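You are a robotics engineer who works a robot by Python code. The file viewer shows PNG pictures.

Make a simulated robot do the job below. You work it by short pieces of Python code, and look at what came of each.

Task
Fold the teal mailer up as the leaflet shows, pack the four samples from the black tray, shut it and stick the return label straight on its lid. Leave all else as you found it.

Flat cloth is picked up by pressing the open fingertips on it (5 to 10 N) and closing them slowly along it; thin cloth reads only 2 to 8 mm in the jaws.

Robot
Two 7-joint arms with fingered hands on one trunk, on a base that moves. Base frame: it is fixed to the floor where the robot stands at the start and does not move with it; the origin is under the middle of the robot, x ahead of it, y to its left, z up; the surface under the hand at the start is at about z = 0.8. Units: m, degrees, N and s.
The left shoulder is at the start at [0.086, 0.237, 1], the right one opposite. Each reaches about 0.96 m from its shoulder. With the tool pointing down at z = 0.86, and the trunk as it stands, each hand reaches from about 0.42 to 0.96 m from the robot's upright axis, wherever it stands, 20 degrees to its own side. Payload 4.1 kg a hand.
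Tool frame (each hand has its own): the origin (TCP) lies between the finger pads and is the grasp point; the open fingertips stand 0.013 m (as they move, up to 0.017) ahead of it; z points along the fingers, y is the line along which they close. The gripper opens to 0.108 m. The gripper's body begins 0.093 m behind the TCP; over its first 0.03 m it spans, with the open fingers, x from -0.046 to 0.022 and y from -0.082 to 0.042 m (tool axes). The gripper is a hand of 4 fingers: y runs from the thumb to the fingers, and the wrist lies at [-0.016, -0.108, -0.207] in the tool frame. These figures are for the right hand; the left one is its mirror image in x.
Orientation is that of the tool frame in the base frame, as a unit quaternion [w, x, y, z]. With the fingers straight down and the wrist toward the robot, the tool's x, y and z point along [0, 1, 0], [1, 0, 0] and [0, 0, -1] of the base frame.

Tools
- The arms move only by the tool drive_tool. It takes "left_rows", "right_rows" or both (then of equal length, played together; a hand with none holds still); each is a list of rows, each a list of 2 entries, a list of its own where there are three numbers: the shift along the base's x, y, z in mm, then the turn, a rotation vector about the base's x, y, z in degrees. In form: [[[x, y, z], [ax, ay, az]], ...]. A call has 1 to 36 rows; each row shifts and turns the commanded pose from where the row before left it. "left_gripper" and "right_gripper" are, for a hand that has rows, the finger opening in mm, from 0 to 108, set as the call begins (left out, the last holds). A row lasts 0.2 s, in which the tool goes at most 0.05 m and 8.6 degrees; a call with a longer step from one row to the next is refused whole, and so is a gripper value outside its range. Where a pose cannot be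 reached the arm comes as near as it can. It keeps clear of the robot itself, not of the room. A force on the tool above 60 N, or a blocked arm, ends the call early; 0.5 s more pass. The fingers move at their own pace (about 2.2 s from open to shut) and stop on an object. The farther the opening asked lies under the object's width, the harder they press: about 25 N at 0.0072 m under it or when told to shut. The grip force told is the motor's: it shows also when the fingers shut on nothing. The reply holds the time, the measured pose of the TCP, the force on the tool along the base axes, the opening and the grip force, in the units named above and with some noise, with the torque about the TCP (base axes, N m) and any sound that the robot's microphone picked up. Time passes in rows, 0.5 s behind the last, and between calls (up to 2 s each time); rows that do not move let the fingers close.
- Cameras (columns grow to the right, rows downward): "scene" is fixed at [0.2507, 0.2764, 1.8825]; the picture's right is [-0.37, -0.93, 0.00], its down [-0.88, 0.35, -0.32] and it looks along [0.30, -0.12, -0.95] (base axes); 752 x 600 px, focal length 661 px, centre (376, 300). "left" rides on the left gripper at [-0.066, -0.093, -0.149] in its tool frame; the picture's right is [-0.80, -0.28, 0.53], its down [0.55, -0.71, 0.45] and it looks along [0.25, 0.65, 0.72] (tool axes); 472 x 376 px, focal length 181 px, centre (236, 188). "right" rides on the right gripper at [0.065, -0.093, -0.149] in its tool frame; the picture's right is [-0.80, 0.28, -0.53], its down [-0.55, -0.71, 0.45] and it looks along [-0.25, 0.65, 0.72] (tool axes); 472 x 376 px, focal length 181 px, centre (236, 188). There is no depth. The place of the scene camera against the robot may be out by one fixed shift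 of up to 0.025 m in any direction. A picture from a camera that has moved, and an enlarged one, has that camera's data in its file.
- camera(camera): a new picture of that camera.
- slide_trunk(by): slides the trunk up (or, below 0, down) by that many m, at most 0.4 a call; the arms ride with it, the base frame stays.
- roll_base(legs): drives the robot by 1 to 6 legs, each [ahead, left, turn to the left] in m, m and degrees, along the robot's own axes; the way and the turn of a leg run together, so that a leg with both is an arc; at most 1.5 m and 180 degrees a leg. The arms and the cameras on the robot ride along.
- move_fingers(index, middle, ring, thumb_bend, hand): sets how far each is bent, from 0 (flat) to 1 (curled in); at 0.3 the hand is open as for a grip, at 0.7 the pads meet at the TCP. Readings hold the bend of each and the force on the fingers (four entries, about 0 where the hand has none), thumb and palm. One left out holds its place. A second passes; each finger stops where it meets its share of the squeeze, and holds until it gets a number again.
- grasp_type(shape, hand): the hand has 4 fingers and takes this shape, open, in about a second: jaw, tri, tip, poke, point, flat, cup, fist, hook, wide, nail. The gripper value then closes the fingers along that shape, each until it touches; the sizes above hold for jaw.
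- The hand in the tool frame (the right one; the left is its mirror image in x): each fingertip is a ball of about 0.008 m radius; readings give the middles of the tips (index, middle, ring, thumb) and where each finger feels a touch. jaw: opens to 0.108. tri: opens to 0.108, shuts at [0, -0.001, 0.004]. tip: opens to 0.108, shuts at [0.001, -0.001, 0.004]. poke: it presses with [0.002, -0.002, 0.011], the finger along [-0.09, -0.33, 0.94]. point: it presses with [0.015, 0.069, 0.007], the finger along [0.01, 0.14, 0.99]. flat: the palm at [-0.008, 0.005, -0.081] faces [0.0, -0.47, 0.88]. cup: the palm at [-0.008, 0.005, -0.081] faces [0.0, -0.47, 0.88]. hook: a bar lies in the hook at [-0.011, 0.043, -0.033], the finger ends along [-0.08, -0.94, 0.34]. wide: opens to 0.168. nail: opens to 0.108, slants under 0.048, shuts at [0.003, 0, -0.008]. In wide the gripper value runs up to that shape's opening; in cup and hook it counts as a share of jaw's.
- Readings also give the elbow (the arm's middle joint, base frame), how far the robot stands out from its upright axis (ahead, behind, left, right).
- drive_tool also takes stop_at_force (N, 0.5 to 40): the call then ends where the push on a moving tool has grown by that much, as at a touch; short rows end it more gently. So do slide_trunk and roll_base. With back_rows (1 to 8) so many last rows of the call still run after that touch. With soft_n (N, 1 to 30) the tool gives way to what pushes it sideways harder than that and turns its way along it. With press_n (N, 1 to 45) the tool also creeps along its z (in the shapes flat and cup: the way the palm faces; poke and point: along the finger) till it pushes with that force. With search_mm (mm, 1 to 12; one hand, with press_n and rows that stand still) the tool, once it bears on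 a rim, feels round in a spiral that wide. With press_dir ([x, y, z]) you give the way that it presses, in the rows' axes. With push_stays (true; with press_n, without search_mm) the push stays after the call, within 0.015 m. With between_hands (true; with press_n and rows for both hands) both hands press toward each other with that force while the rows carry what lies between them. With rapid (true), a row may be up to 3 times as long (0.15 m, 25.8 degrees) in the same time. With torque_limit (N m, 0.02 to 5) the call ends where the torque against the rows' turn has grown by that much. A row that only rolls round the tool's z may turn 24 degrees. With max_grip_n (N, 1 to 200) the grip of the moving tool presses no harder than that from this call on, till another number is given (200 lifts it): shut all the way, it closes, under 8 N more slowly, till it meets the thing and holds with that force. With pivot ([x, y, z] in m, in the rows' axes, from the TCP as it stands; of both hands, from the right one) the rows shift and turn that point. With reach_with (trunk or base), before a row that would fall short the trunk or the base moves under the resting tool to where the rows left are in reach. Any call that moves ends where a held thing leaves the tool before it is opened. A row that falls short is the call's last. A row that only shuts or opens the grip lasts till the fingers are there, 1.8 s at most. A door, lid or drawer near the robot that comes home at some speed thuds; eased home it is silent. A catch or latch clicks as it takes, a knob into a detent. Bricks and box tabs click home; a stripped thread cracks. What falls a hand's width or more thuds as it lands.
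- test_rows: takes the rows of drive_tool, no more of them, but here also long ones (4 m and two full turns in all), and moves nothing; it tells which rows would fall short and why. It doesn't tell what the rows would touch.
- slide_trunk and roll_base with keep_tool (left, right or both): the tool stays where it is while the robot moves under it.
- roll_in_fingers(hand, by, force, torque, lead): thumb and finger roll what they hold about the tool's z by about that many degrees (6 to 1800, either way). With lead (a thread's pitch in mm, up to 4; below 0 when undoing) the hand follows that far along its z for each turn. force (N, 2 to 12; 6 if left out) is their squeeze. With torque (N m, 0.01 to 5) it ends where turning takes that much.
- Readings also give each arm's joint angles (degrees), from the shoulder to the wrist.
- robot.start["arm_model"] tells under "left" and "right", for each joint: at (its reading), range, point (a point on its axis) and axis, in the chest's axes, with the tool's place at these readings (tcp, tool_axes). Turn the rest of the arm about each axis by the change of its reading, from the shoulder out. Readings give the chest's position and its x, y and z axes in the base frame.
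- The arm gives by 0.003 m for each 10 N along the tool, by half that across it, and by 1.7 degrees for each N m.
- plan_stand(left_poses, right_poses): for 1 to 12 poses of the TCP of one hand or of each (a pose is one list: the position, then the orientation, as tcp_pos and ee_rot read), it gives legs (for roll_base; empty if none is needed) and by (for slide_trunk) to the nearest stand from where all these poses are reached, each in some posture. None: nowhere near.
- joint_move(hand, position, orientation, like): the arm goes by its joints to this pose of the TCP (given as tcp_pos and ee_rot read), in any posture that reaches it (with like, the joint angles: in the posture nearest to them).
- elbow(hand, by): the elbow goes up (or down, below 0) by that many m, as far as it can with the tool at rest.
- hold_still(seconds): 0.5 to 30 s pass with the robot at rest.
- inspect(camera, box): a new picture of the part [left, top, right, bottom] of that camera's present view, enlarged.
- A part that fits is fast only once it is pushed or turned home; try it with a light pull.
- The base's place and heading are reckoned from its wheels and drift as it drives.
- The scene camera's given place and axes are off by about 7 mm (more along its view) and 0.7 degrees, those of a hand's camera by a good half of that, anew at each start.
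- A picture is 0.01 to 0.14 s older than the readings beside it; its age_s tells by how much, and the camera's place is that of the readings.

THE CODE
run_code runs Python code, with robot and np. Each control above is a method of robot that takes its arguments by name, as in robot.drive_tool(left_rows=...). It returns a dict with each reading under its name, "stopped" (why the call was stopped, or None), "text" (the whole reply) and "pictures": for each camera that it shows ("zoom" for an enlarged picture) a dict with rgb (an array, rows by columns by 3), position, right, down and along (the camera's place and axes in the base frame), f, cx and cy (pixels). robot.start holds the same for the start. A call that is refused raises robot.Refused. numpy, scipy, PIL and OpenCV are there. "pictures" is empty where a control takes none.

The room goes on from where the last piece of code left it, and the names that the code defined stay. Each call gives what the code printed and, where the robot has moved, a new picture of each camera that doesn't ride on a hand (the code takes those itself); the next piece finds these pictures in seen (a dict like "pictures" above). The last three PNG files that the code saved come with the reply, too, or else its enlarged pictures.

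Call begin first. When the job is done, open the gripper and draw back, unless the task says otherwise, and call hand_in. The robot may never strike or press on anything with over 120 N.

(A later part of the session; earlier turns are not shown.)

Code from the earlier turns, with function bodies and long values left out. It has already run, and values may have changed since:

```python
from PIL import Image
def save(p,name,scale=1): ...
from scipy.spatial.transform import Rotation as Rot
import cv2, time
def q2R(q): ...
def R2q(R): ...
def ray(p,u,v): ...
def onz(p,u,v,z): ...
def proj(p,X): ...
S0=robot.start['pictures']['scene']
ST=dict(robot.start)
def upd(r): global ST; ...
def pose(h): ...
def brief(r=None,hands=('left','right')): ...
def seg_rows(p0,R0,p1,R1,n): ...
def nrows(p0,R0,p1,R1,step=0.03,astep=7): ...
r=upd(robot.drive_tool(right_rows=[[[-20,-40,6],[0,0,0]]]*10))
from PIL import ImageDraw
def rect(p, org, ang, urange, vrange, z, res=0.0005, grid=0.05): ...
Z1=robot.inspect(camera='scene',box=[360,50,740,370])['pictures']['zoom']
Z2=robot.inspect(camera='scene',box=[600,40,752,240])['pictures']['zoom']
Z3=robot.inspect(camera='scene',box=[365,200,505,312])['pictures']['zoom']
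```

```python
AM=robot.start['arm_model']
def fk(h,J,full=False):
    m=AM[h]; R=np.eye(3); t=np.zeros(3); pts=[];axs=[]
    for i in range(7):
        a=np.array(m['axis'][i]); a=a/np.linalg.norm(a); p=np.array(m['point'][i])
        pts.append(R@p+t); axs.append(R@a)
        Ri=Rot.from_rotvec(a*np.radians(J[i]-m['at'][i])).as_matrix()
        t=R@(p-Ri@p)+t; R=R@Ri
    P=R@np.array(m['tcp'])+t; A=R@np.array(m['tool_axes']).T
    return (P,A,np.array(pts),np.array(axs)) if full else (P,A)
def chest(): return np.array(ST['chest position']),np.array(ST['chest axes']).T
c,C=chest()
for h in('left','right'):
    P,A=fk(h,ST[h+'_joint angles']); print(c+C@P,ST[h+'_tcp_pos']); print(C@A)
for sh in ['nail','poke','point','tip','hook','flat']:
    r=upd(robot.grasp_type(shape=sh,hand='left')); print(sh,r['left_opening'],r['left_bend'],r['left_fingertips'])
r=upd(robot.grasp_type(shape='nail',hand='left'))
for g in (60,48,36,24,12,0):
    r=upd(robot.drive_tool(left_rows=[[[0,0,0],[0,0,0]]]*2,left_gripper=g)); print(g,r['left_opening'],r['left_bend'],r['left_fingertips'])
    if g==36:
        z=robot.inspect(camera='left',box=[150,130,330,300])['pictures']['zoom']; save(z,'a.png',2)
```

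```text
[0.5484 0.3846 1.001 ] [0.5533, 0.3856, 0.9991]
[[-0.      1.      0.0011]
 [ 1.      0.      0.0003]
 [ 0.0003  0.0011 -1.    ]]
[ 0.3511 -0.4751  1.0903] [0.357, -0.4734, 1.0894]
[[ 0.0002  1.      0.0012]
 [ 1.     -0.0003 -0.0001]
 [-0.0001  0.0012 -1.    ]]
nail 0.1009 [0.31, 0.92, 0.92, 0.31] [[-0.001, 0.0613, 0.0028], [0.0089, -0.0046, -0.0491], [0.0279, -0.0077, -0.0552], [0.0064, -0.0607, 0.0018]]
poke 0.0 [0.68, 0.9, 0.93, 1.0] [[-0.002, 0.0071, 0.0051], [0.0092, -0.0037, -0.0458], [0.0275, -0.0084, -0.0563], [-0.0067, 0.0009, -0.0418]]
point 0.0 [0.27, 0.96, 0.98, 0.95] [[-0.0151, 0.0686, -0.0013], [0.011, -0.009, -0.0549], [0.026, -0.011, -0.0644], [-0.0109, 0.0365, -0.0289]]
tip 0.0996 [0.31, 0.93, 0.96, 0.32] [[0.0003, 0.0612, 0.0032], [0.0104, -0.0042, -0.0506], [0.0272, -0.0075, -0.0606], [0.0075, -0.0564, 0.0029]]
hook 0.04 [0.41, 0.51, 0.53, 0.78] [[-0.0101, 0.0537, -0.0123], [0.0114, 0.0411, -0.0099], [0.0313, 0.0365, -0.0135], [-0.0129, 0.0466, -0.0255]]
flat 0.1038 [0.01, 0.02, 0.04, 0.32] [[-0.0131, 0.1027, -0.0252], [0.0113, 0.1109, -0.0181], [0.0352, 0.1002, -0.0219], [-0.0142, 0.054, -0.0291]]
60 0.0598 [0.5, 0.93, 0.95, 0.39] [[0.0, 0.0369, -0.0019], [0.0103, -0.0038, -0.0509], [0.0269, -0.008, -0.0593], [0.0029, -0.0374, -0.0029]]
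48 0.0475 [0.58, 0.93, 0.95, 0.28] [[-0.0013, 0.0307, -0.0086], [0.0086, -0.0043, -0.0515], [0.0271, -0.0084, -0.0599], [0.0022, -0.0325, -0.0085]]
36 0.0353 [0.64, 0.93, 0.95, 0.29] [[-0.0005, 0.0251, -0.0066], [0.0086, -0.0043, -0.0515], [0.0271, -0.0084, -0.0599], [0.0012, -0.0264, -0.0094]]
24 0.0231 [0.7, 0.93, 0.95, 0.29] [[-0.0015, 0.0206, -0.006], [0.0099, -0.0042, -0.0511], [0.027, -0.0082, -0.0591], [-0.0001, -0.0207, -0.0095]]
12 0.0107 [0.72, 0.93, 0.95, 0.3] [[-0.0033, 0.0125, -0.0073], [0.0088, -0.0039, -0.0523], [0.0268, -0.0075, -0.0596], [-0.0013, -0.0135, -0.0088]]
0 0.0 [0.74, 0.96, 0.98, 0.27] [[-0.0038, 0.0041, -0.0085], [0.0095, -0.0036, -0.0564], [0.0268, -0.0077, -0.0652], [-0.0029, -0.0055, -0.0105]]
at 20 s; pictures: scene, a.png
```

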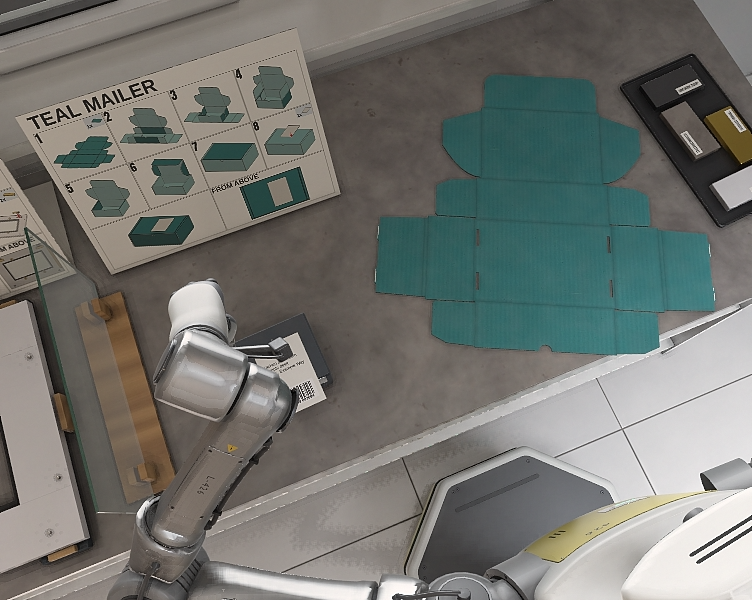

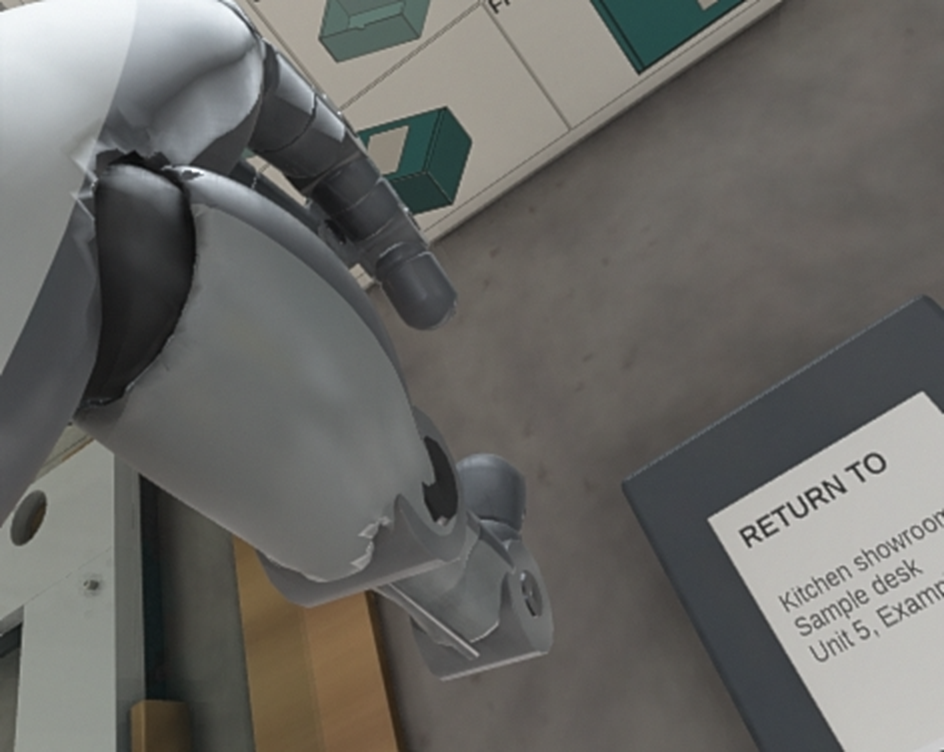

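```python
def rodr(a,th):
    K=np.array([[0,-a[2],a[1]],[a[2],0,-a[0]],[-a[1],a[0],0]]); return np.eye(3)+np.sin(th)*K+(1-np.cos(th))*K@K
MOD={}
for h in AM:
    m=AM[h]; ax=np.array(m['axis']); ax/=np.linalg.norm(ax,axis=1)[:,None]
    A=np.array(m['tool_axes']).T
    MOD[h]=dict(ax=ax,pt=np.array(m['point']),at=np.array(m['at']),tcp=np.array(m['tcp'])+A@np.array([0,0.0055,0.001]),A=Rot.from_matrix(A).as_matrix(),rng=np.array(m['range']))
def fk(h,J):
    m=MOD[h]; R=np.eye(3); t=np.zeros(3); pts=np.zeros((7,3));axs=np.zeros((7,3))
    for i in range(7):
        a=m['ax'][i]; p=m['pt'][i]
        pts[i]=R@p+t; axs[i]=R@a
        Ri=rodr(a,np.radians(J[i]-m['at'][i]))
        t=R@(p-Ri@p)+t; R=R@Ri
    return R@m['tcp']+t, R@m['A'],pts,axs
def ik(h,P,A,J0,iters=60,center=0.15):
    m=MOD[h]; J=np.array(J0,float); lo,hi=m['rng'].T; mid=(lo+hi)/2; half=(hi-lo)/2
    for it in range(iters):
        p,a,pts,axs=fk(h,J)
        e=np.r_[P-p,0.25*Rot.from_matrix(A@a.T).as_rotvec()]
        Jm=np.vstack([np.cross(axs,p-pts).T,0.25*axs.T])
        Ji=Jm.T@np.linalg.inv(Jm@Jm.T+1e-4*np.eye(6))
        s=(J-mid)/half
        g=-center*s**5*3 if it<iters-8 else 0*s
        d=Ji@e+(np.eye(7)-Ji@Jm)@g
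        d*=min(1,0.3/max(1e-9,abs(d).max()))
        J=np.clip(J+np.degrees(d),lo,hi)
    p,a,pts,axs=fk(h,J)
    err=np.linalg.norm(np.r_[P-p,0.25*Rot.from_matrix(A@a.T).as_rotvec()])
    return J,err,min((J-lo).min(),(hi-J).min()),pts
RD=np.array([[0,1,0],[1,0,0],[0,0,-1.]])
def Rz(d): return rodr([0,0,1],np.radians(d))
def Rx(d): return rodr([1,0,0],np.radians(d))
def Ry(d): return rodr([0,1,0],np.radians(d))
J0={'right':[60,50,-20,100,-60,60,-40],'left':[60,50,-20,100,60,-60,40]}
for dist in (0.52,0.6,0.68):
  for hz in (1.0,1.15,1.3,1.42):
    out=[]
    for yaw,tilt,y in [(0,0,0),(45,0,0),(90,0,0),(135,0,0),(-45,0,-0.1),(90,0,-0.28),(90,-40,-0.28),(0,-40,0),(90,30,-0.1),(0,30,0)]:
        A=Rz(yaw)@Ry(tilt)@RD
        J,err,mg,pts=ik('right',np.array([dist,y,0.82-hz]),A,J0['right'])
        out.append('%3d'%mg if err<0.003 else ' --')
    print(dist,hz,' '.join(out))
```

```text
0.52 1.0  28  30  --  41  30  --  --  15  --  39
0.52 1.15  32  32  --  45  32  --  --  13  --  47
0.52 1.3  20  20  --  46  32  --  --   5  --  49
0.52 1.42  12  14  --  31  31  --  --   0  --  40
0.6 1.0  42  20  --  32  31  --  --  19  --  37
0.6 1.15  37  37  --  37  35  --  --  13  --  46
0.6 1.3  24  36  --  29  36  --  --   4  --  44
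0.6 1.42  17  34  --  --  34  --  --  --  --  33
0.68 1.0  51   3  --  17  33  --  --  13  --  34
0.68 1.15  43   5  --   3  38  --  --   7  --  35
0.68 1.3  32  --  --  --  39  --  --   0  --  26
0.68 1.42  30  --  --  --  32  --  --  --  --  --
at 20 s; pictures: none, as the robot has not moved
```

```python
r=upd(robot.slide_trunk(by=0.15)); brief(r)
save(robot.camera(camera='right')['pictures']['right'],'a.png',2)
save(robot.camera(camera='left')['pictures']['left'],'b.png',2)
save(robot.inspect(camera='scene',box=[380,290,752,600])['pictures']['zoom'],'c.png',1.3)
print(onz(S0,520,448,0.25),onz(S0,435,482,0.25),onz(S0,610,482,0.25),onz(S0,408,570,0.25))
```

```text
left p [0.5511 0.3852 1.1489] F [0.3, -0.4, -0.6] open 0.0 g 24.5 ff [0.0, 0.0, 0.1, 0.0, 0.1, 0.1] J [46, 70, -1, 126, 75, -108, 48]
right p [ 0.3547 -0.4739  1.2397] F [0.6, -0.4, 0.3] open 0.1081 g 0.0 ff [0.0, 0.1, 0.0, 0.0, 0.1, 0.0] J [86, 131, -57, 110, -63, 79, -172]
[ 0.2792 -0.1095  0.25  ] [0.2814 0.1133 0.25  ] [ 0.1287 -0.275   0.25  ] [0.1249 0.2472 0.25  ]
at 23 s; pictures: scene, a.png, b.png, c.png
```

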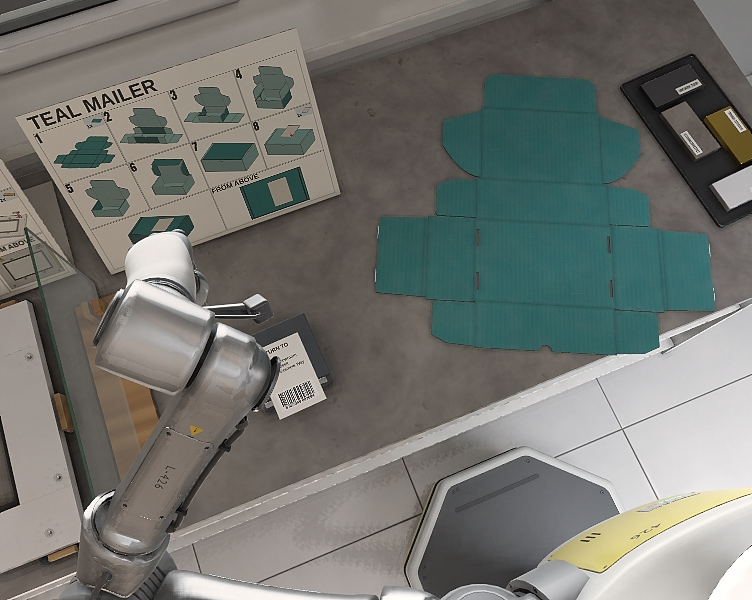

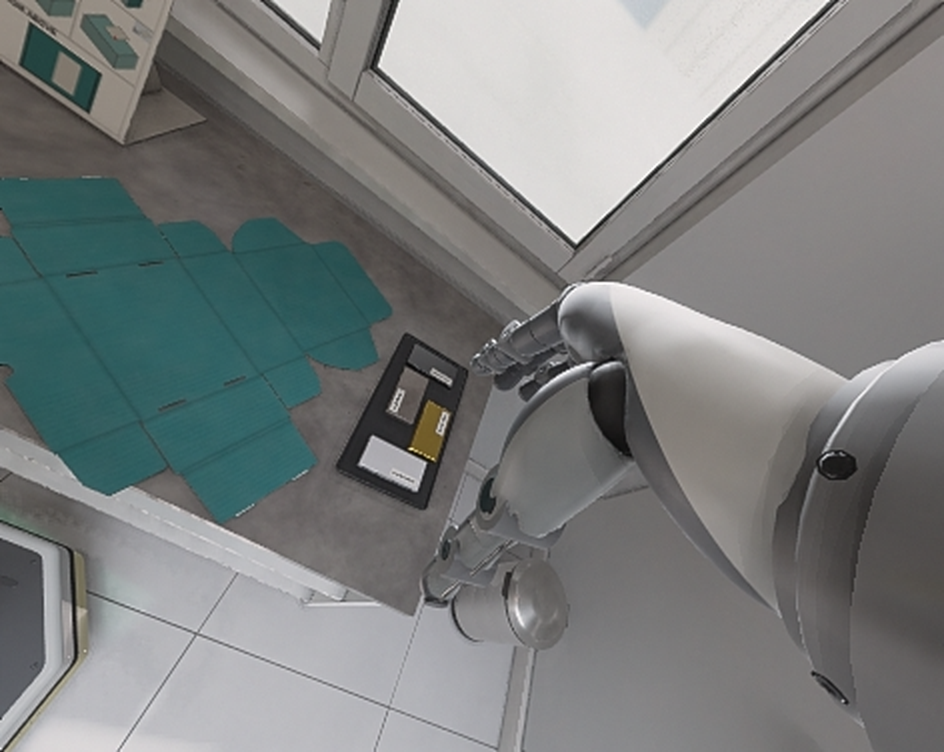

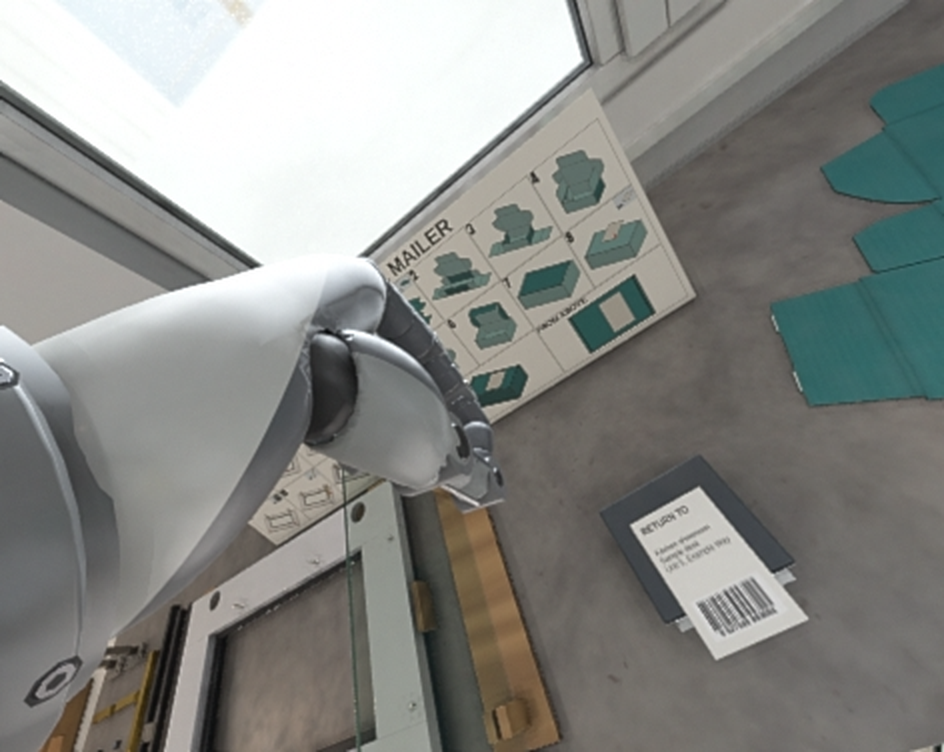

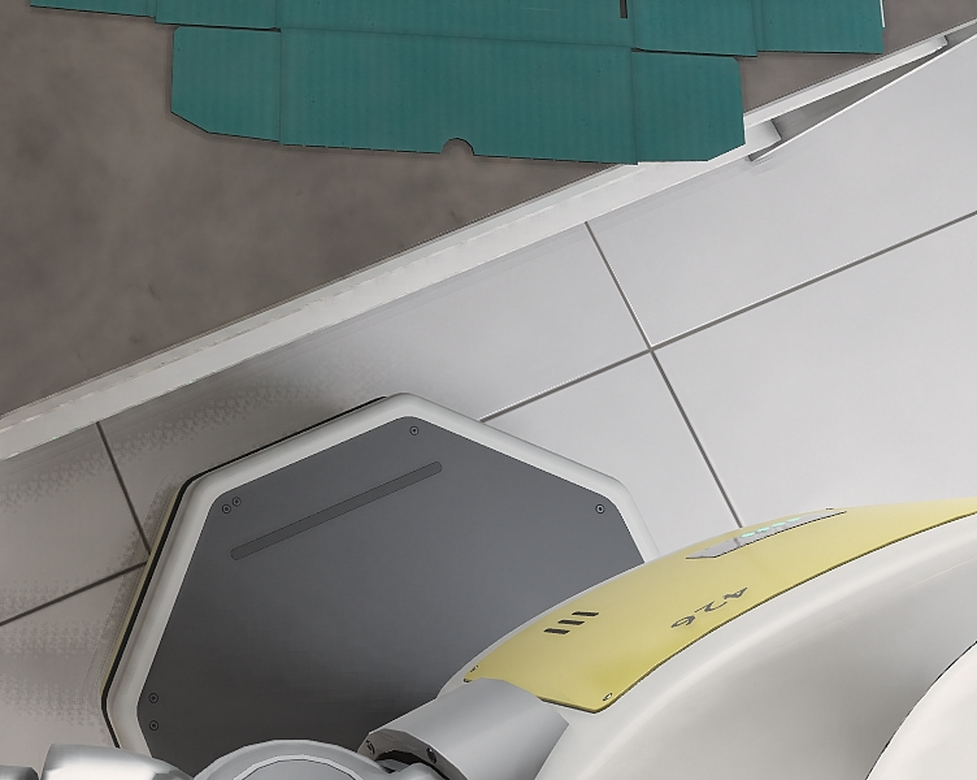

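```python
def poseM(h):
    p,R=pose(h); return p,R.as_matrix()
def path_rows(h,wps,step=0.03,astep=7,ns=None):
    p,R=pose(h); rows=[]
    for i,(P,A) in enumerate(wps):
        P=p if P is None else np.array(P,float); A=R if A is None else Rot.from_matrix(A)
        n=ns[i] if ns else nrows(p,R,P,A,step,astep)
        rows+=seg_rows(p,R,P,A,n); p,R=P,A
    return rows
ZR=[[0,0,0],[0,0,0]]
def go(left=None,right=None,step=0.03,astep=7,lg=None,rg=None,quiet=False,wait=0,**kw):
    rows={}
    for h,w in(('left',left),('right',right)):
        if w is None: continue
        if isinstance(w,tuple): w=[w]
        rows[h]=path_rows(h,w,step,astep)+[ZR]*wait
    n=max(len(x) for x in rows.values())
    for h in rows: rows[h]+=[ZR]*(n-len(rows[h]))
    for i in range(0,n,36):
        a={h+'_rows':rows[h][i:i+36] for h in rows}
        if i==0:
            if lg is not None: a['left_gripper']=lg
            if rg is not None: a['right_gripper']=rg
        r=upd(robot.drive_tool(**a,**kw))
        if r['stopped']: break
    if not quiet: brief(r,tuple(rows))
    return r
upd(robot.grasp_type(shape='jaw',hand='left'))
go(left=([0.52,0.30,1.15],None),right=([0.48,-0.22,1.15],None))
r=upd(robot.roll_base(legs=[[-0.02,0.025,0],[0,0,-22]])); brief(r); print(r['robot x, y, heading'],r['left_elbow'],r['right_elbow'],r['chest position'],r['chest axes'])
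```

```text
left p [0.5222 0.2986 1.1498] F [0.0, 0.1, -0.4] open 0.1049 g 0.1 ff [0.1, 0.1, 0.0, 0.0, 0.1, 0.1] J [59, 78, -18, 136, 82, -101, 66]
right p [ 0.4801 -0.2204  1.1493] F [0.2, 0.6, -0.3] open 0.1081 g 0.1 ff [0.1, 0.1, 0.0, 0.0, 0.0, 0.0] J [89, 81, -49, 123, -93, 92, -116]
   >> left joints allow a turn about the tool's z of: [220.0, -140.0] | right joints allow a turn about the tool's z of: [310.0, -40.0]
left p [0.5766 0.1073 1.1501] F [0.3, -0.2, -1.2] open 0.1049 g 0.0 ff [0.1, 0.0, 0.1, 0.0, 0.0, 0.1] J [59, 78, -18, 136, 82, -101, 66]
right p [ 0.3426 -0.3592  1.1481] F [-0.3, 0.4, 0.2] open 0.1081 g 0.0 ff [0.1, 0.0, 0.0, 0.0, 0.1, 0.0] J [89, 81, -49, 123, -93, 92, -116]
[-0.0186, 0.0249, -21.8] [0.447, 0.4537, 1.1781] [0.0353, -0.5887, 1.2763] [-0.0172, 0.0232, 1.1433] [[0.9273, -0.3743, -0.0036], [0.3743, 0.9273, -0.0007], [0.0036, -0.0007, 1.0]]
at 29 s; pictures: scene
```

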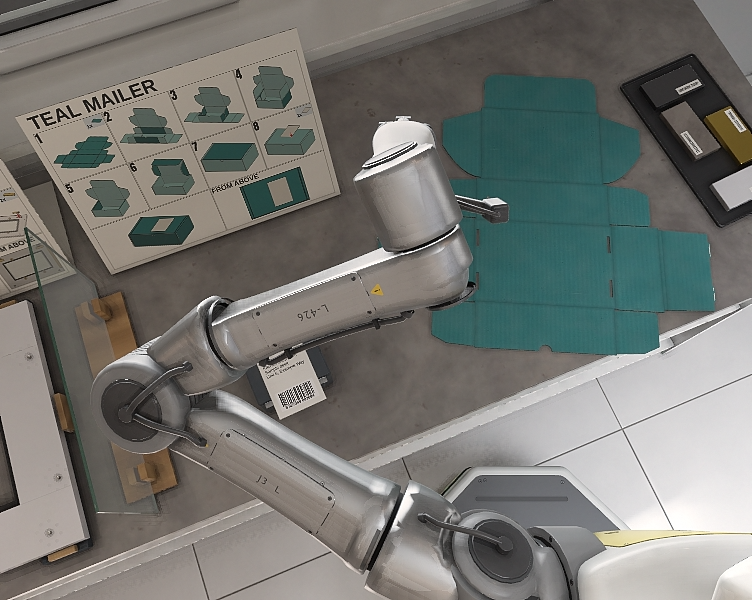

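```python
MO=np.array([0.541,-0.155,0.0]); MA=-24.9
def MR():
    a=np.radians(MA); return np.array([[np.sin(a),np.cos(a),0],[-np.cos(a),np.sin(a),0],[0,0,1.]])
ZT=0.8
def W(u,v,z): return MO+MR()@np.array([u,v,z])/1000+[0,0,ZT]      # mm in mailer frame -> base
def Mf(P): return MR().T@(np.array(P)-MO-[0,0,ZT])*1000
RDm=np.array([[-1,0,0],[0,1,0],[0,0,-1.]])   # fingers down, tool y = +v (mailer axes)
def O(yaw=0,pitch=0,roll=0):
    # pitch>0: fingers swing forward (toward tool y); roll about the forward axis (>0: fingers swing to the left); yaw about the vertical (>0: left)
    return MR()@Rz(yaw)@Ry(roll)@Rx(pitch)@RDm
def ikw(h,P,A,J0_=None,**k):
    c,C=chest(); J,err,mg,pts=ik(h,C.T@(np.array(P)-c),C.T@A,ST[h+'_joint angles'] if J0_ is None else J0_,**k)
    return J,err,mg,(C@pts.T).T+c
def chk(h,P,A,J0_=None):
    J,err,mg,pts=ikw(h,P,A,J0_); print(h,'J',np.round(J).astype(int),'err %.4f'%err,'margin %.0f'%mg,'elbow',pts[3].round(2),'wrist',Mf(pts[5]).round()); return J
A=O(20,30,80); print(A)
J=chk('right',W(0,60,250),A)
go(left=([0.50,0.25,1.10],O(-10)))
r=go(right=(W(0,60,250),A))
```

```text
[[ 0.0148  0.8208  0.571 ]
 [ 0.173  -0.5646  0.807 ]
 [ 0.9848  0.0868 -0.1504]]
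right J [  32   20  -15  110 -142   45 -101] err 0.0000 margin 22 elbow [ 0.14 -0.41  0.86] wrist [186. -88. 255.]
left p [0.4992 0.2513 1.0993] F [0.3, 0.4, -0.6] open 0.1049 g 0.0 ff [0.0, 0.0, 0.0, 0.0, 0.0, 0.1] J [-27, 89, 58, 144, 96, -78, 37]
   >> left joints allow a turn about the tool's z of: [210.0, 0.0]
right p [ 0.5935 -0.1798  1.0525] F [-0.5, 0.5, 0.0] open 0.1081 g 0.0 ff [0.0, 0.0, 0.1, 0.0, 0.0, 0.0] J [46, 41, -36, 114, -155, 37, -61]
   >> right joints allow a turn about the tool's z of: [360.0, -150.0]
at 34 s; pictures: scene
```

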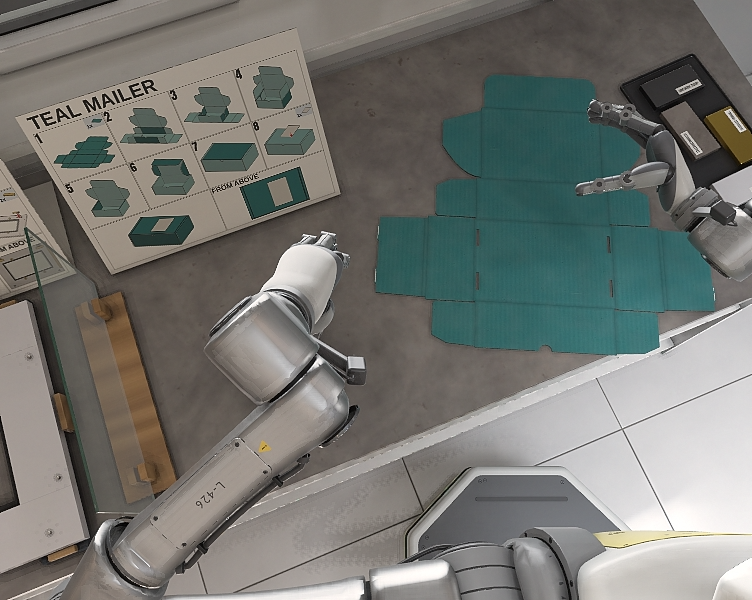

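```python
print(ST['left_elbow'],ST['right_elbow'])
P=W(-100,60,250); x=np.array(S0['position'])-P; x/=np.linalg.norm(x)
z=A[:,2]-x*(A[:,2]@x); z/=np.linalg.norm(z); A2=np.c_[x,np.cross(z,x),z]
chk('right',P,A2)
go(right=(P,A2))
def tips(h):
    p,A=poseM(h); return p+np.array(ST[h+'_fingertips'])@A.T
def zoom_at(X,half=60,cam='scene',ref=None):
    c=proj(ref or S0,X); b=[c[0]-half*1.253,c[1]-half,c[0]+half*1.253,c[1]+half]
    Wd,Ht=(752,600) if cam=='scene' else (472,376)
    dx=max(0,-b[0])-max(0,b[2]-Wd); dy=max(0,-b[1])-max(0,b[3]-Ht)
    b=[int(round(b[0]+dx)),int(round(b[1]+dy)),int(round(b[2]+dx)),int(round(b[3]+dy))]
    return robot.inspect(camera=cam,box=b)['pictures']['zoom']
def mark(p,pts,scale=1,rad=None,col=(255,0,0),im=None):
    if im is None:
        im=Image.fromarray(p['rgb']); im=im.resize((int(im.width*scale),int(im.height*scale)),Image.LANCZOS)
    d=ImageDraw.Draw(im)
    for X in pts:
        c=proj(p,X)*scale; r_=3 if rad is None else rad*p['f']*scale/((X-p['position'])@p['along'])
        d.ellipse([c[0]-r_,c[1]-r_,c[0]+r_,c[1]+r_],outline=col)
    return im
ims=[];HS={}
for sh,g in [('jaw',108),('jaw',10),('nail',40),('nail',0),('poke',None),('point',None),('tip',10),('flat',None)]:
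    upd(robot.grasp_type(shape=sh,hand='right'))
    if g is not None: upd(robot.drive_tool(right_rows=[ZR]*2,right_gripper=g))
    p,A_=poseM('right'); z=zoom_at(p+A_@[0,0,-0.055],half=85); HS[(sh,g)]=(z,p,A_,np.array(ST['right_fingertips']))
    im=mark(z,tips('right'),rad=0.008); mark(z,[p],im=im,col=(255,255,0)); ImageDraw.Draw(im).text((5,5),f'{sh} {g}'); ims.append(im)
def grid(ims,nc):
    w,h=ims[0].size; G=Image.new('RGB',(w*nc,h*((len(ims)+nc-1)//nc)))
    for i,im in enumerate(ims): G.paste(im,(w*(i%nc),h*(i//nc)))
    return G
grid(ims[:4],2).save('a.png'); grid(ims[4:],2).save('b.png')
```

```text
[0.2409, 0.5889, 1.168] [0.1561, -0.5151, 0.9747]
right J [  37   15  -28   94 -134   13 -131] err 0.0000 margin 30 elbow [ 0.18 -0.38  0.87] wrist [ 99. -60. 199.]
right p [ 0.6381 -0.0893  1.0472] F [0.2, -0.2, 0.4] open 0.1081 g 0.0 ff [0.0, 0.1, 0.0, 0.0, 0.0, 0.0] J [43, 22, -34, 99, -162, 14, -93]
   >> right joints allow a turn about the tool's z of: [230.0, -120.0]
at 57 s; pictures: scene, a.png, b.png
```

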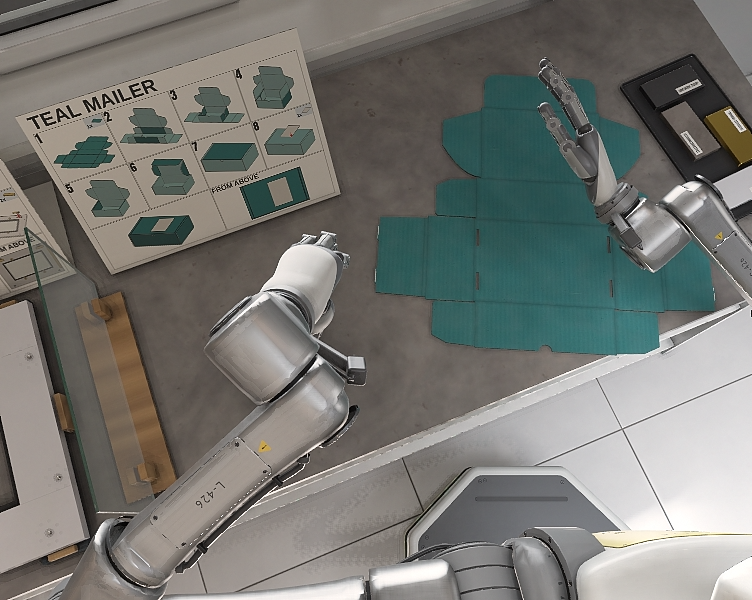

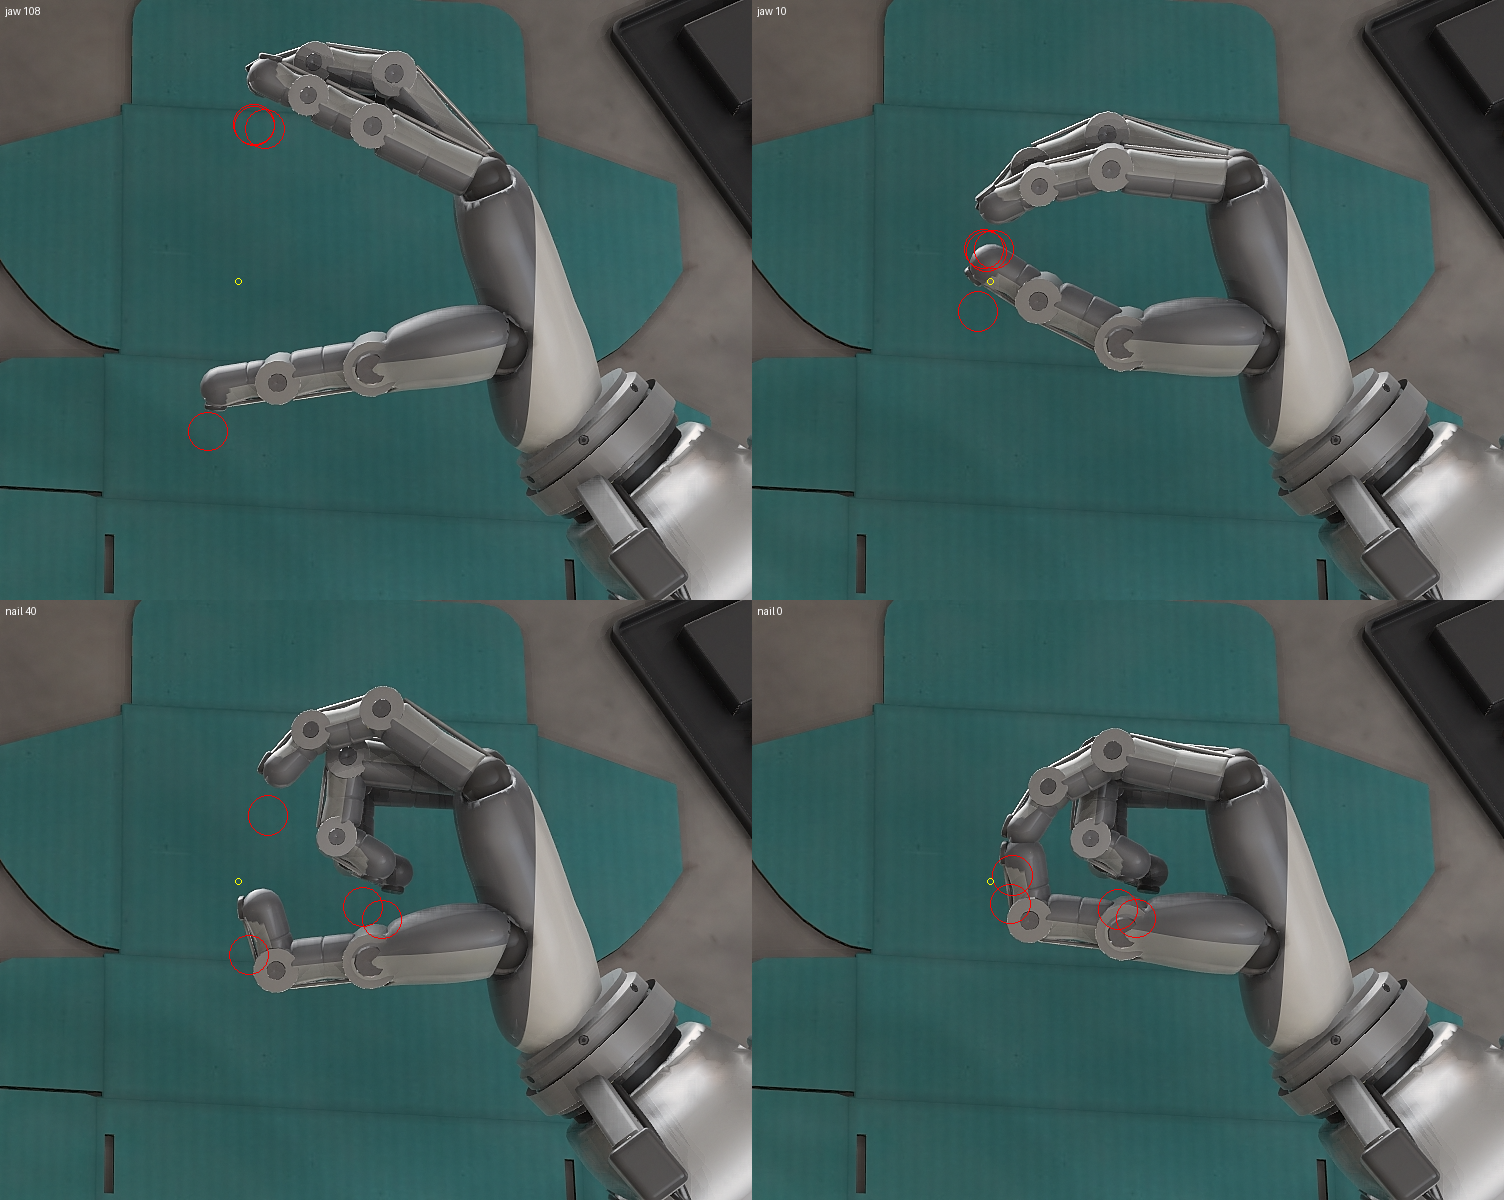

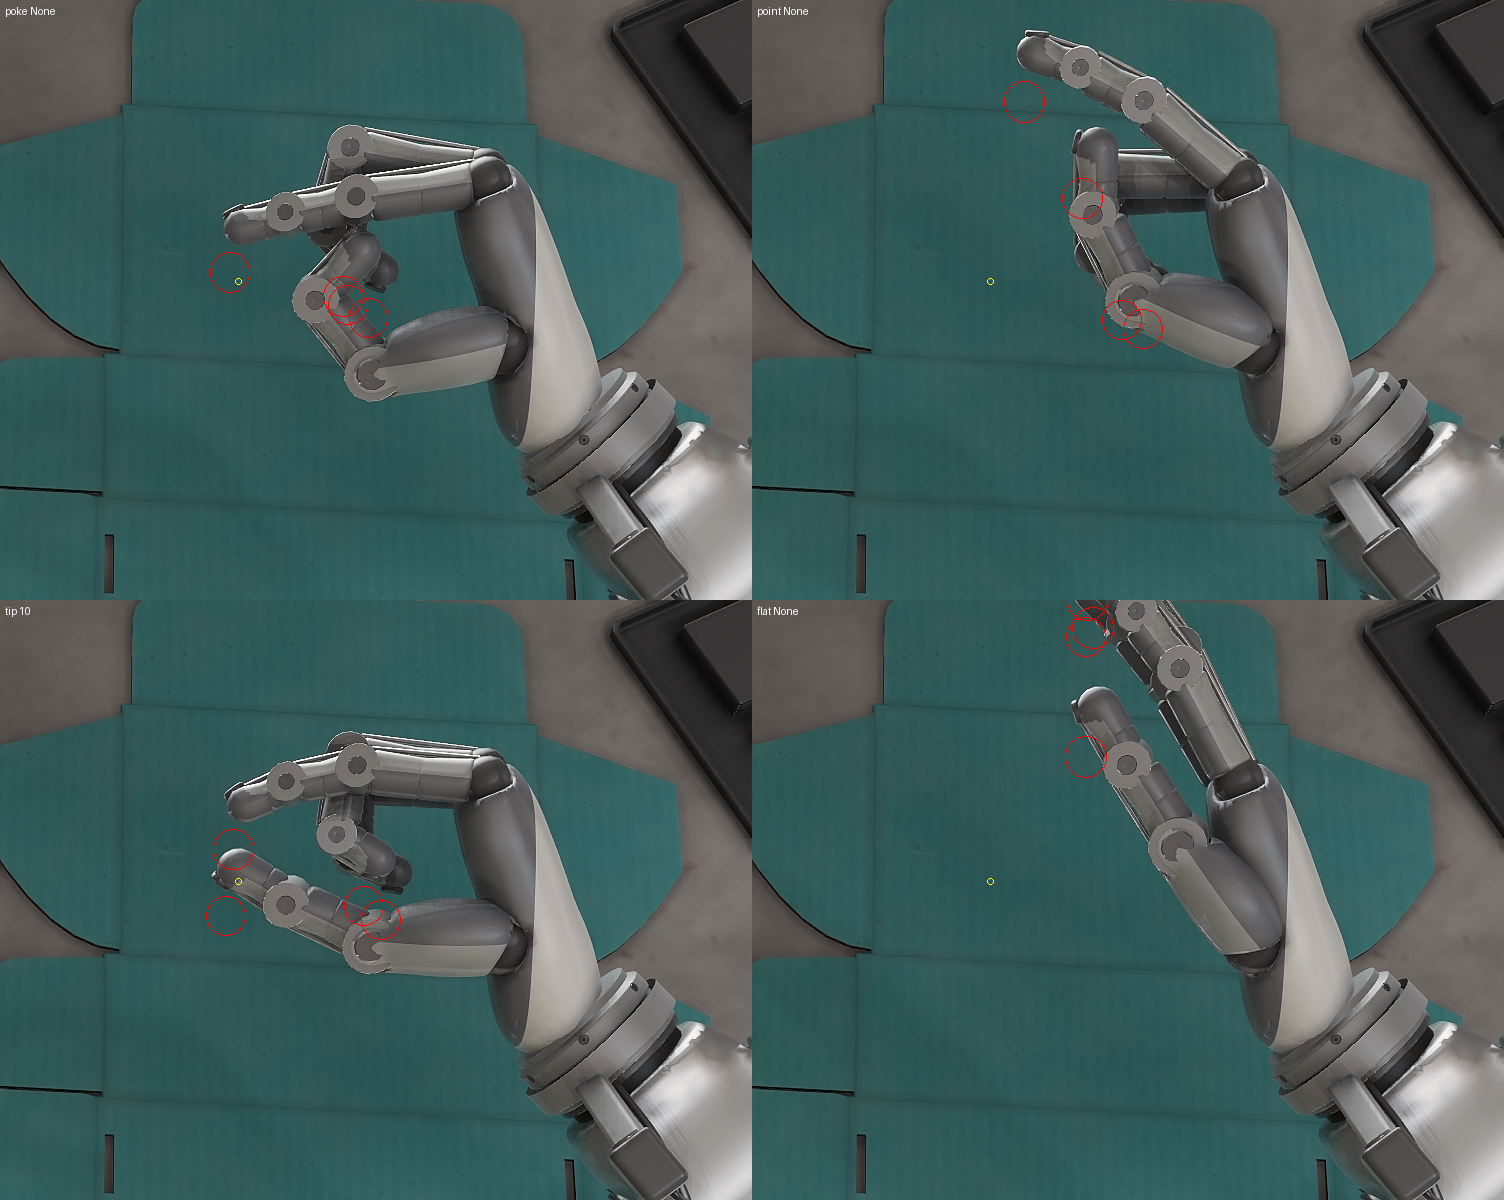

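```python
upd(robot.grasp_type(shape='poke',hand='right'))
A=O(70,25,0)
chk('right',W(0,0,100),A)
go(right=(W(0,0,120),A))
CAL=[]
def calshot(h='right'):
    upd(robot.hold_still(seconds=0.5))
    X=tips(h)[0]; z=zoom_at(X+np.array([0.016,-0.008,0]),half=25); CAL.append((X,z)); print(X)
def tipoff(h,A,i=0): return A@np.array(ST[h+'_fingertips'][i])
def touch(h,d,dist,f=3,step=0.002,quiet=False):
    n=min(36,int(np.ceil(dist/step))); d=np.array(d,float); d/=np.linalg.norm(d)
    r=upd(robot.drive_tool(**{h+'_rows':[[(d*dist/n*1000).tolist(),[0,0,0]]]*n},stop_at_force=f))
    if not quiet: brief(r,(h,))
    return r
go(right=(W(0,0,45)-tipoff('right',A),A))
r=touch('right',[0,0,-1],0.06,f=3); print(tips('right')[0])
r=upd(robot.hold_still(seconds=1)); brief(r); print(tips('right')[0]); print(r['text'])
```

```text
right J [  94   49 -104  101 -129    0 -133] err 0.0000 margin 35 elbow [ 0.24 -0.5   1.23] wrist [185. -50. 240.]
right p [ 0.5416 -0.1554  0.922 ] F [-0.3, -0.1, 0.3] open 0.0 g 0.1 ff [0.0, 0.0, 0.0, 0.0, 0.0, 0.0] J [99, 49, -104, 106, -149, 3, -109]
   >> right joints allow a turn about the tool's z of: [360.0, -110.0]
right p [ 0.5381 -0.1591  0.8482] F [-0.7, -0.2, -0.3] open 0.0 g 0.1 ff [0.0, 0.0, 0.0, 0.1, 0.0, 0.0] J [86, 47, -99, 100, -140, 2, -128]
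   >> right joints allow a turn about the tool's z of: [360.0, -110.0]
STOPPED: stopped in row 20 (right hand): the force on the tool changed by as much as was asked; the commanded pose now lies on the row's line, as far along as the tool got
right p [ 0.5391 -0.1578  0.8138] F [-0.4, 0.1, -0.3] open 0.0 g 0.0 ff [0.7, 0.0, 0.0, 0.1, 0.1, 0.0] J [81, 45, -98, 97, -142, 2, -130]
   >> right joints allow a turn about the tool's z of: [360.0, -110.0] | stopped in row 20 (right hand): the force on the tool changed by as much as was asked; the commanded pose now lies on the row's line, as far along as the tool got
[ 0.5401 -0.1544  0.8105]
left p [0.4993 0.2521 1.1003] F [0.2, 0.9, 0.1] open 0.1049 g 0.0 ff [0.1, 0.1, 0.1, 0.1, 0.0, 0.0] J [-26, 89, 59, 144, 96, -78, 37]
right p [ 0.5392 -0.1578  0.8138] F [1.8, 0.1, 0.1] open 0.0 g 0.0 ff [0.9, 0.0, 0.0, 0.0, 0.1, 0.0] J [81, 45, -98, 97, -142, 2, -130]
[ 0.5387 -0.1553  0.8104]
time: 66.8
left_tcp_pos: [0.4993, 0.2521, 1.1003]
left_ee_rot: [0.001, 0.886, 0.464, 0.0]
left_contact_force: [0.2, 0.9, 0.1]
left_mean force: [-0.05, 0.25, -0.06]
left_torque: [0.01, -0.03, -0.01]
left_opening: 0.1049
left_gripper_force: 0.0
left_shape: jaw
left_bend: [0.3, 0.3, 0.3, 0.31]
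left_finger forces: [0.1, 0.1, 0.1, 0.1, 0.0, 0.0]
left_fingertips: [[-0.008, 0.061, 0.0046], [0.0103, 0.0617, 0.0043], [0.0271, 0.0621, 0.0004], [0.0085, -0.0621, 0.0022]]
left_joint angles: [-26.5, 88.6, 58.6, 144.3, 95.9, -78.4, 36.8]
left_elbow: [0.24, 0.5886, 1.1675]
right_tcp_pos: [0.5392, -0.1578, 0.8138]
right_ee_rot: [0.08, 0.375, 0.902, 0.199]
right_contact_force: [1.8, 0.1, 0.1]
right_mean force: [0.19, 0.09, 1.04]
right_torque: [0.02, 0.03, 0.0]
right_opening: 0.0
right_gripper_force: 0.0
right_shape: poke
right_bend: [0.71, 0.93, 0.95, 1.0]
right_finger forces: [0.9, 0.0, 0.0, 0.0, 0.1, 0.0]
right_fingertips: [[0.0021, -0.0002, 0.0037], [-0.0108, -0.0037, -0.0512], [-0.0267, -0.0081, -0.0597], [0.0058, -0.0033, -0.0439]]
right_touch: [[0.0017, -0.0032, 0.0095], -, -, -]
right_joint angles: [81.1, 45.2, -97.6, 97.4, -142.4, 2.1, -129.8]
right_elbow: [0.2391, -0.5068, 1.1532]
trunk travel left (down, up): [-0.651, 0.289]
robot x, y, heading: [-0.0186, 0.0249, -21.7]
stands out: [0.637, 0.289, 0.698, 0.475]
chest position: [-0.0173, 0.0252, 1.1442]
chest axes: [[0.9276, -0.3735, -0.003], [0.3735, 0.9276, -0.0013], [0.0033, 0.0001, 1.0]]
at 67 s; pictures: scene
```

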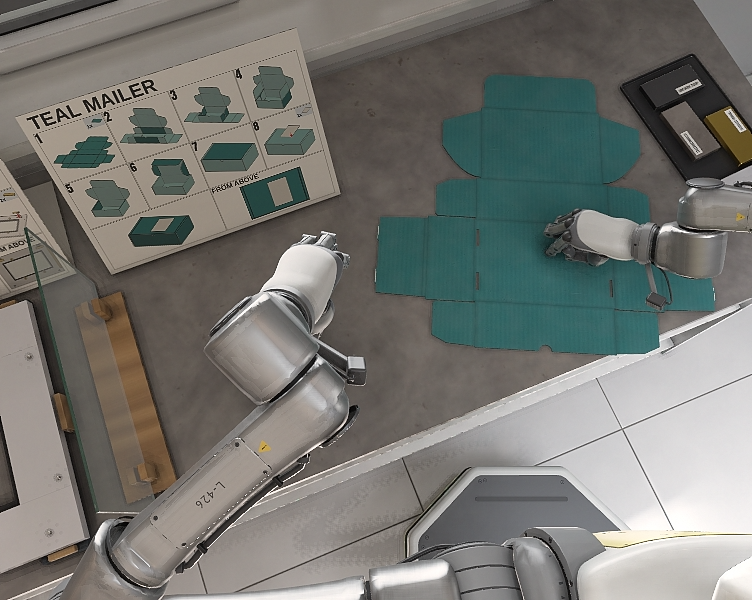

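```python
def calshot(h='right'):
    ps=[]
    for i in range(3):
        upd(robot.hold_still(seconds=0.5)); ps.append(tips(h)[0])
    X=np.mean(ps,0); z=zoom_at(X+np.array([0.018,-0.008,0]),half=20); CAL.append((X,z)); print(X,np.std(ps,0))
calshot()
A=O(70,40,0)
go(right=(W(0,0,50),None),quiet=True)
for u,v,zz in [(-150,200,30),(100,250,30),(150,-100,30),(-150,-80,30),(-150,0,250),(0,150,250),(-30,-50,150)]:
    go(right=(W(u,v,zz),A),quiet=True,step=0.04); calshot()
ims=[]
for i,(X,z) in enumerate(CAL):
    im=mark(z,[X],rad=0.007,scale=0.5); d=ImageDraw.Draw(im); d.text((5,5),str(i)); ims.append(im)
grid(ims,4).save('a.png')
```

```text
[ 0.5391 -0.1547  0.8108] [0.0008 0.0004 0.0003]
[ 0.7869 -0.1007  0.828 ] [0.     0.0002 0.0001]
[ 0.7299 -0.3488  0.8262] [0.0002 0.0001 0.0003]
[ 0.3828 -0.2432  0.8298] [0.0001 0.0001 0.    ]
[0.5345 0.0198 0.8269] [0.     0.0001 0.    ]
[ 0.6054 -0.0162  1.048 ] [0. 0. 0.]
[ 0.6777 -0.214   1.048 ] [0. 0. 0.]
[ 0.5113 -0.1046  0.9504] [0.0001 0.     0.    ]
at 95 s; pictures: scene, a.png
```

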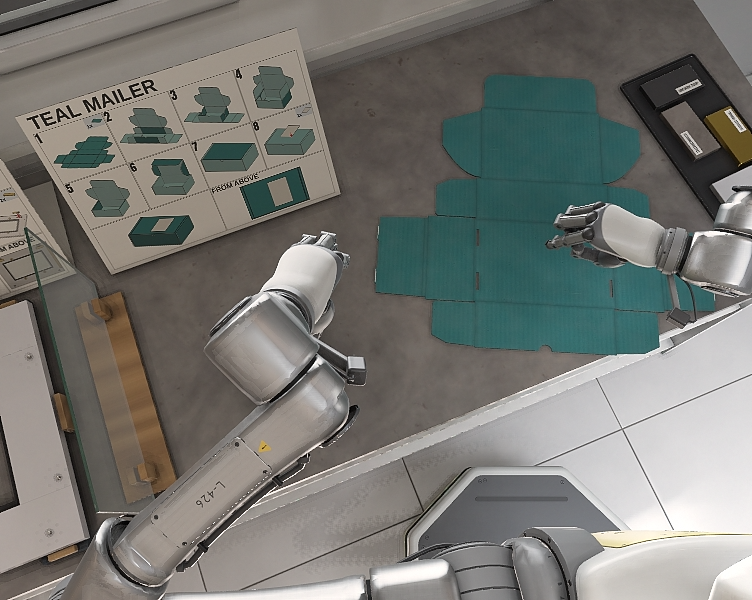

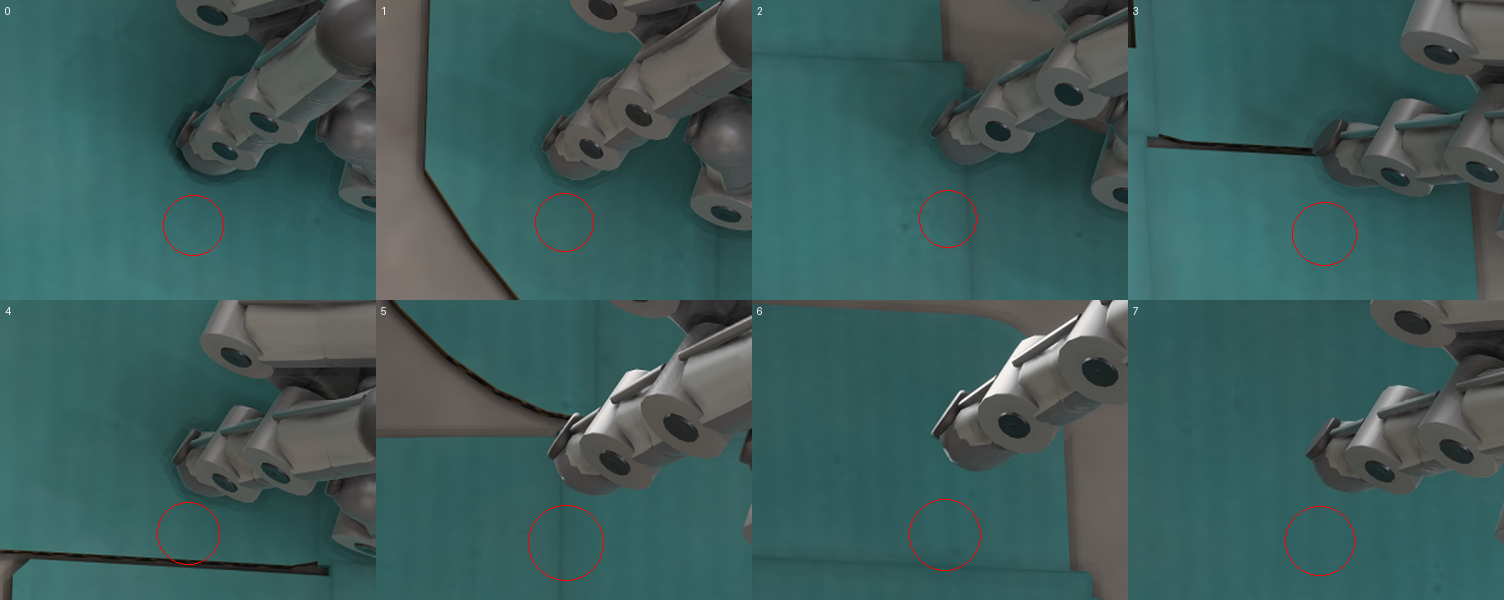

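```python
from scipy.optimize import least_squares
obs=np.array([(212,145),(200,152),(214,136),(224,156),(208,165),(217,156),(226,135),(219,156)])*2.0
def corr(p,x):
    R=Rot.from_rotvec(x[3:6]).as_matrix(); q=dict(p)
    q['position']=np.array(p['position'])+x[:3]
    for k in('right','down','along'): q[k]=R@np.array(p[k])
    return q
def res(x):
    e=[]
    for (X,z),o in zip(CAL,obs): e+=list((proj(corr(z,x),X)-o)/8.6/0.7)
    return np.r_[e,x[:3]/0.02,x[3:]/0.012]
s=least_squares(res,np.zeros(6)); XC=s.x; print(XC,np.degrees(XC[3:]),(res(XC)[:16]*0.7).round(1))
S0raw=robot.start['pictures']['scene']; S0=corr(S0raw,XC)
def scene(box=None):
    if box is None: return corr(robot.camera(camera='scene')['pictures']['scene'],XC)
    return corr(robot.inspect(camera='scene',box=list(box))['pictures']['zoom'],XC)
Z1c=corr(Z1,XC)
# corners measured in the earlier rectified picture (u,v in mm, old frame)
def oldpt(u,v):
    a=np.radians(-24.9); X=np.array([0.542,-0.157,0.803])+u/1000*np.array([np.sin(a),-np.cos(a),0])+v/1000*np.array([np.cos(a),np.sin(a),0])
    c=proj(Z1,X); return onz(Z1c,c[0],c[1],0.803)
a_,b_,c_,d_=oldpt(-293.5,0),oldpt(289,0),oldpt(-2,312),oldpt(-2,-160)
print(np.linalg.norm(a_-b_),np.linalg.norm(c_-d_),(a_+b_)/2,np.degrees(np.arctan2(*(c_-d_)[[1,0]])),np.degrees(np.arctan2(*(a_-b_)[[1,0]]))-90)
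MO=(a_+b_)/2; MO[2]=0; MA=np.degrees(np.arctan2(*(c_-d_)[[1,0]]))
rect(Z1c,MO,MA,(-0.33,0.33),(-0.19,0.42),0.803).save('a.png')
```

```text
[-0.0027  0.0113 -0.0124 -0.0017  0.0054 -0.0069] [-0.0987  0.3072 -0.3928] [ 0.7  1.2 -0.  -1.6 -0.4  0.2  0.4 -0.   0.  -0.6  0.1 -0.6 -1.2  0.8  0.4  0.6]
0.5758634999174377 0.46516782445811994 [ 0.5279 -0.1423  0.803 ] -25.23669920165859 -25.198613850375366
at 95 s; pictures: a.png
```

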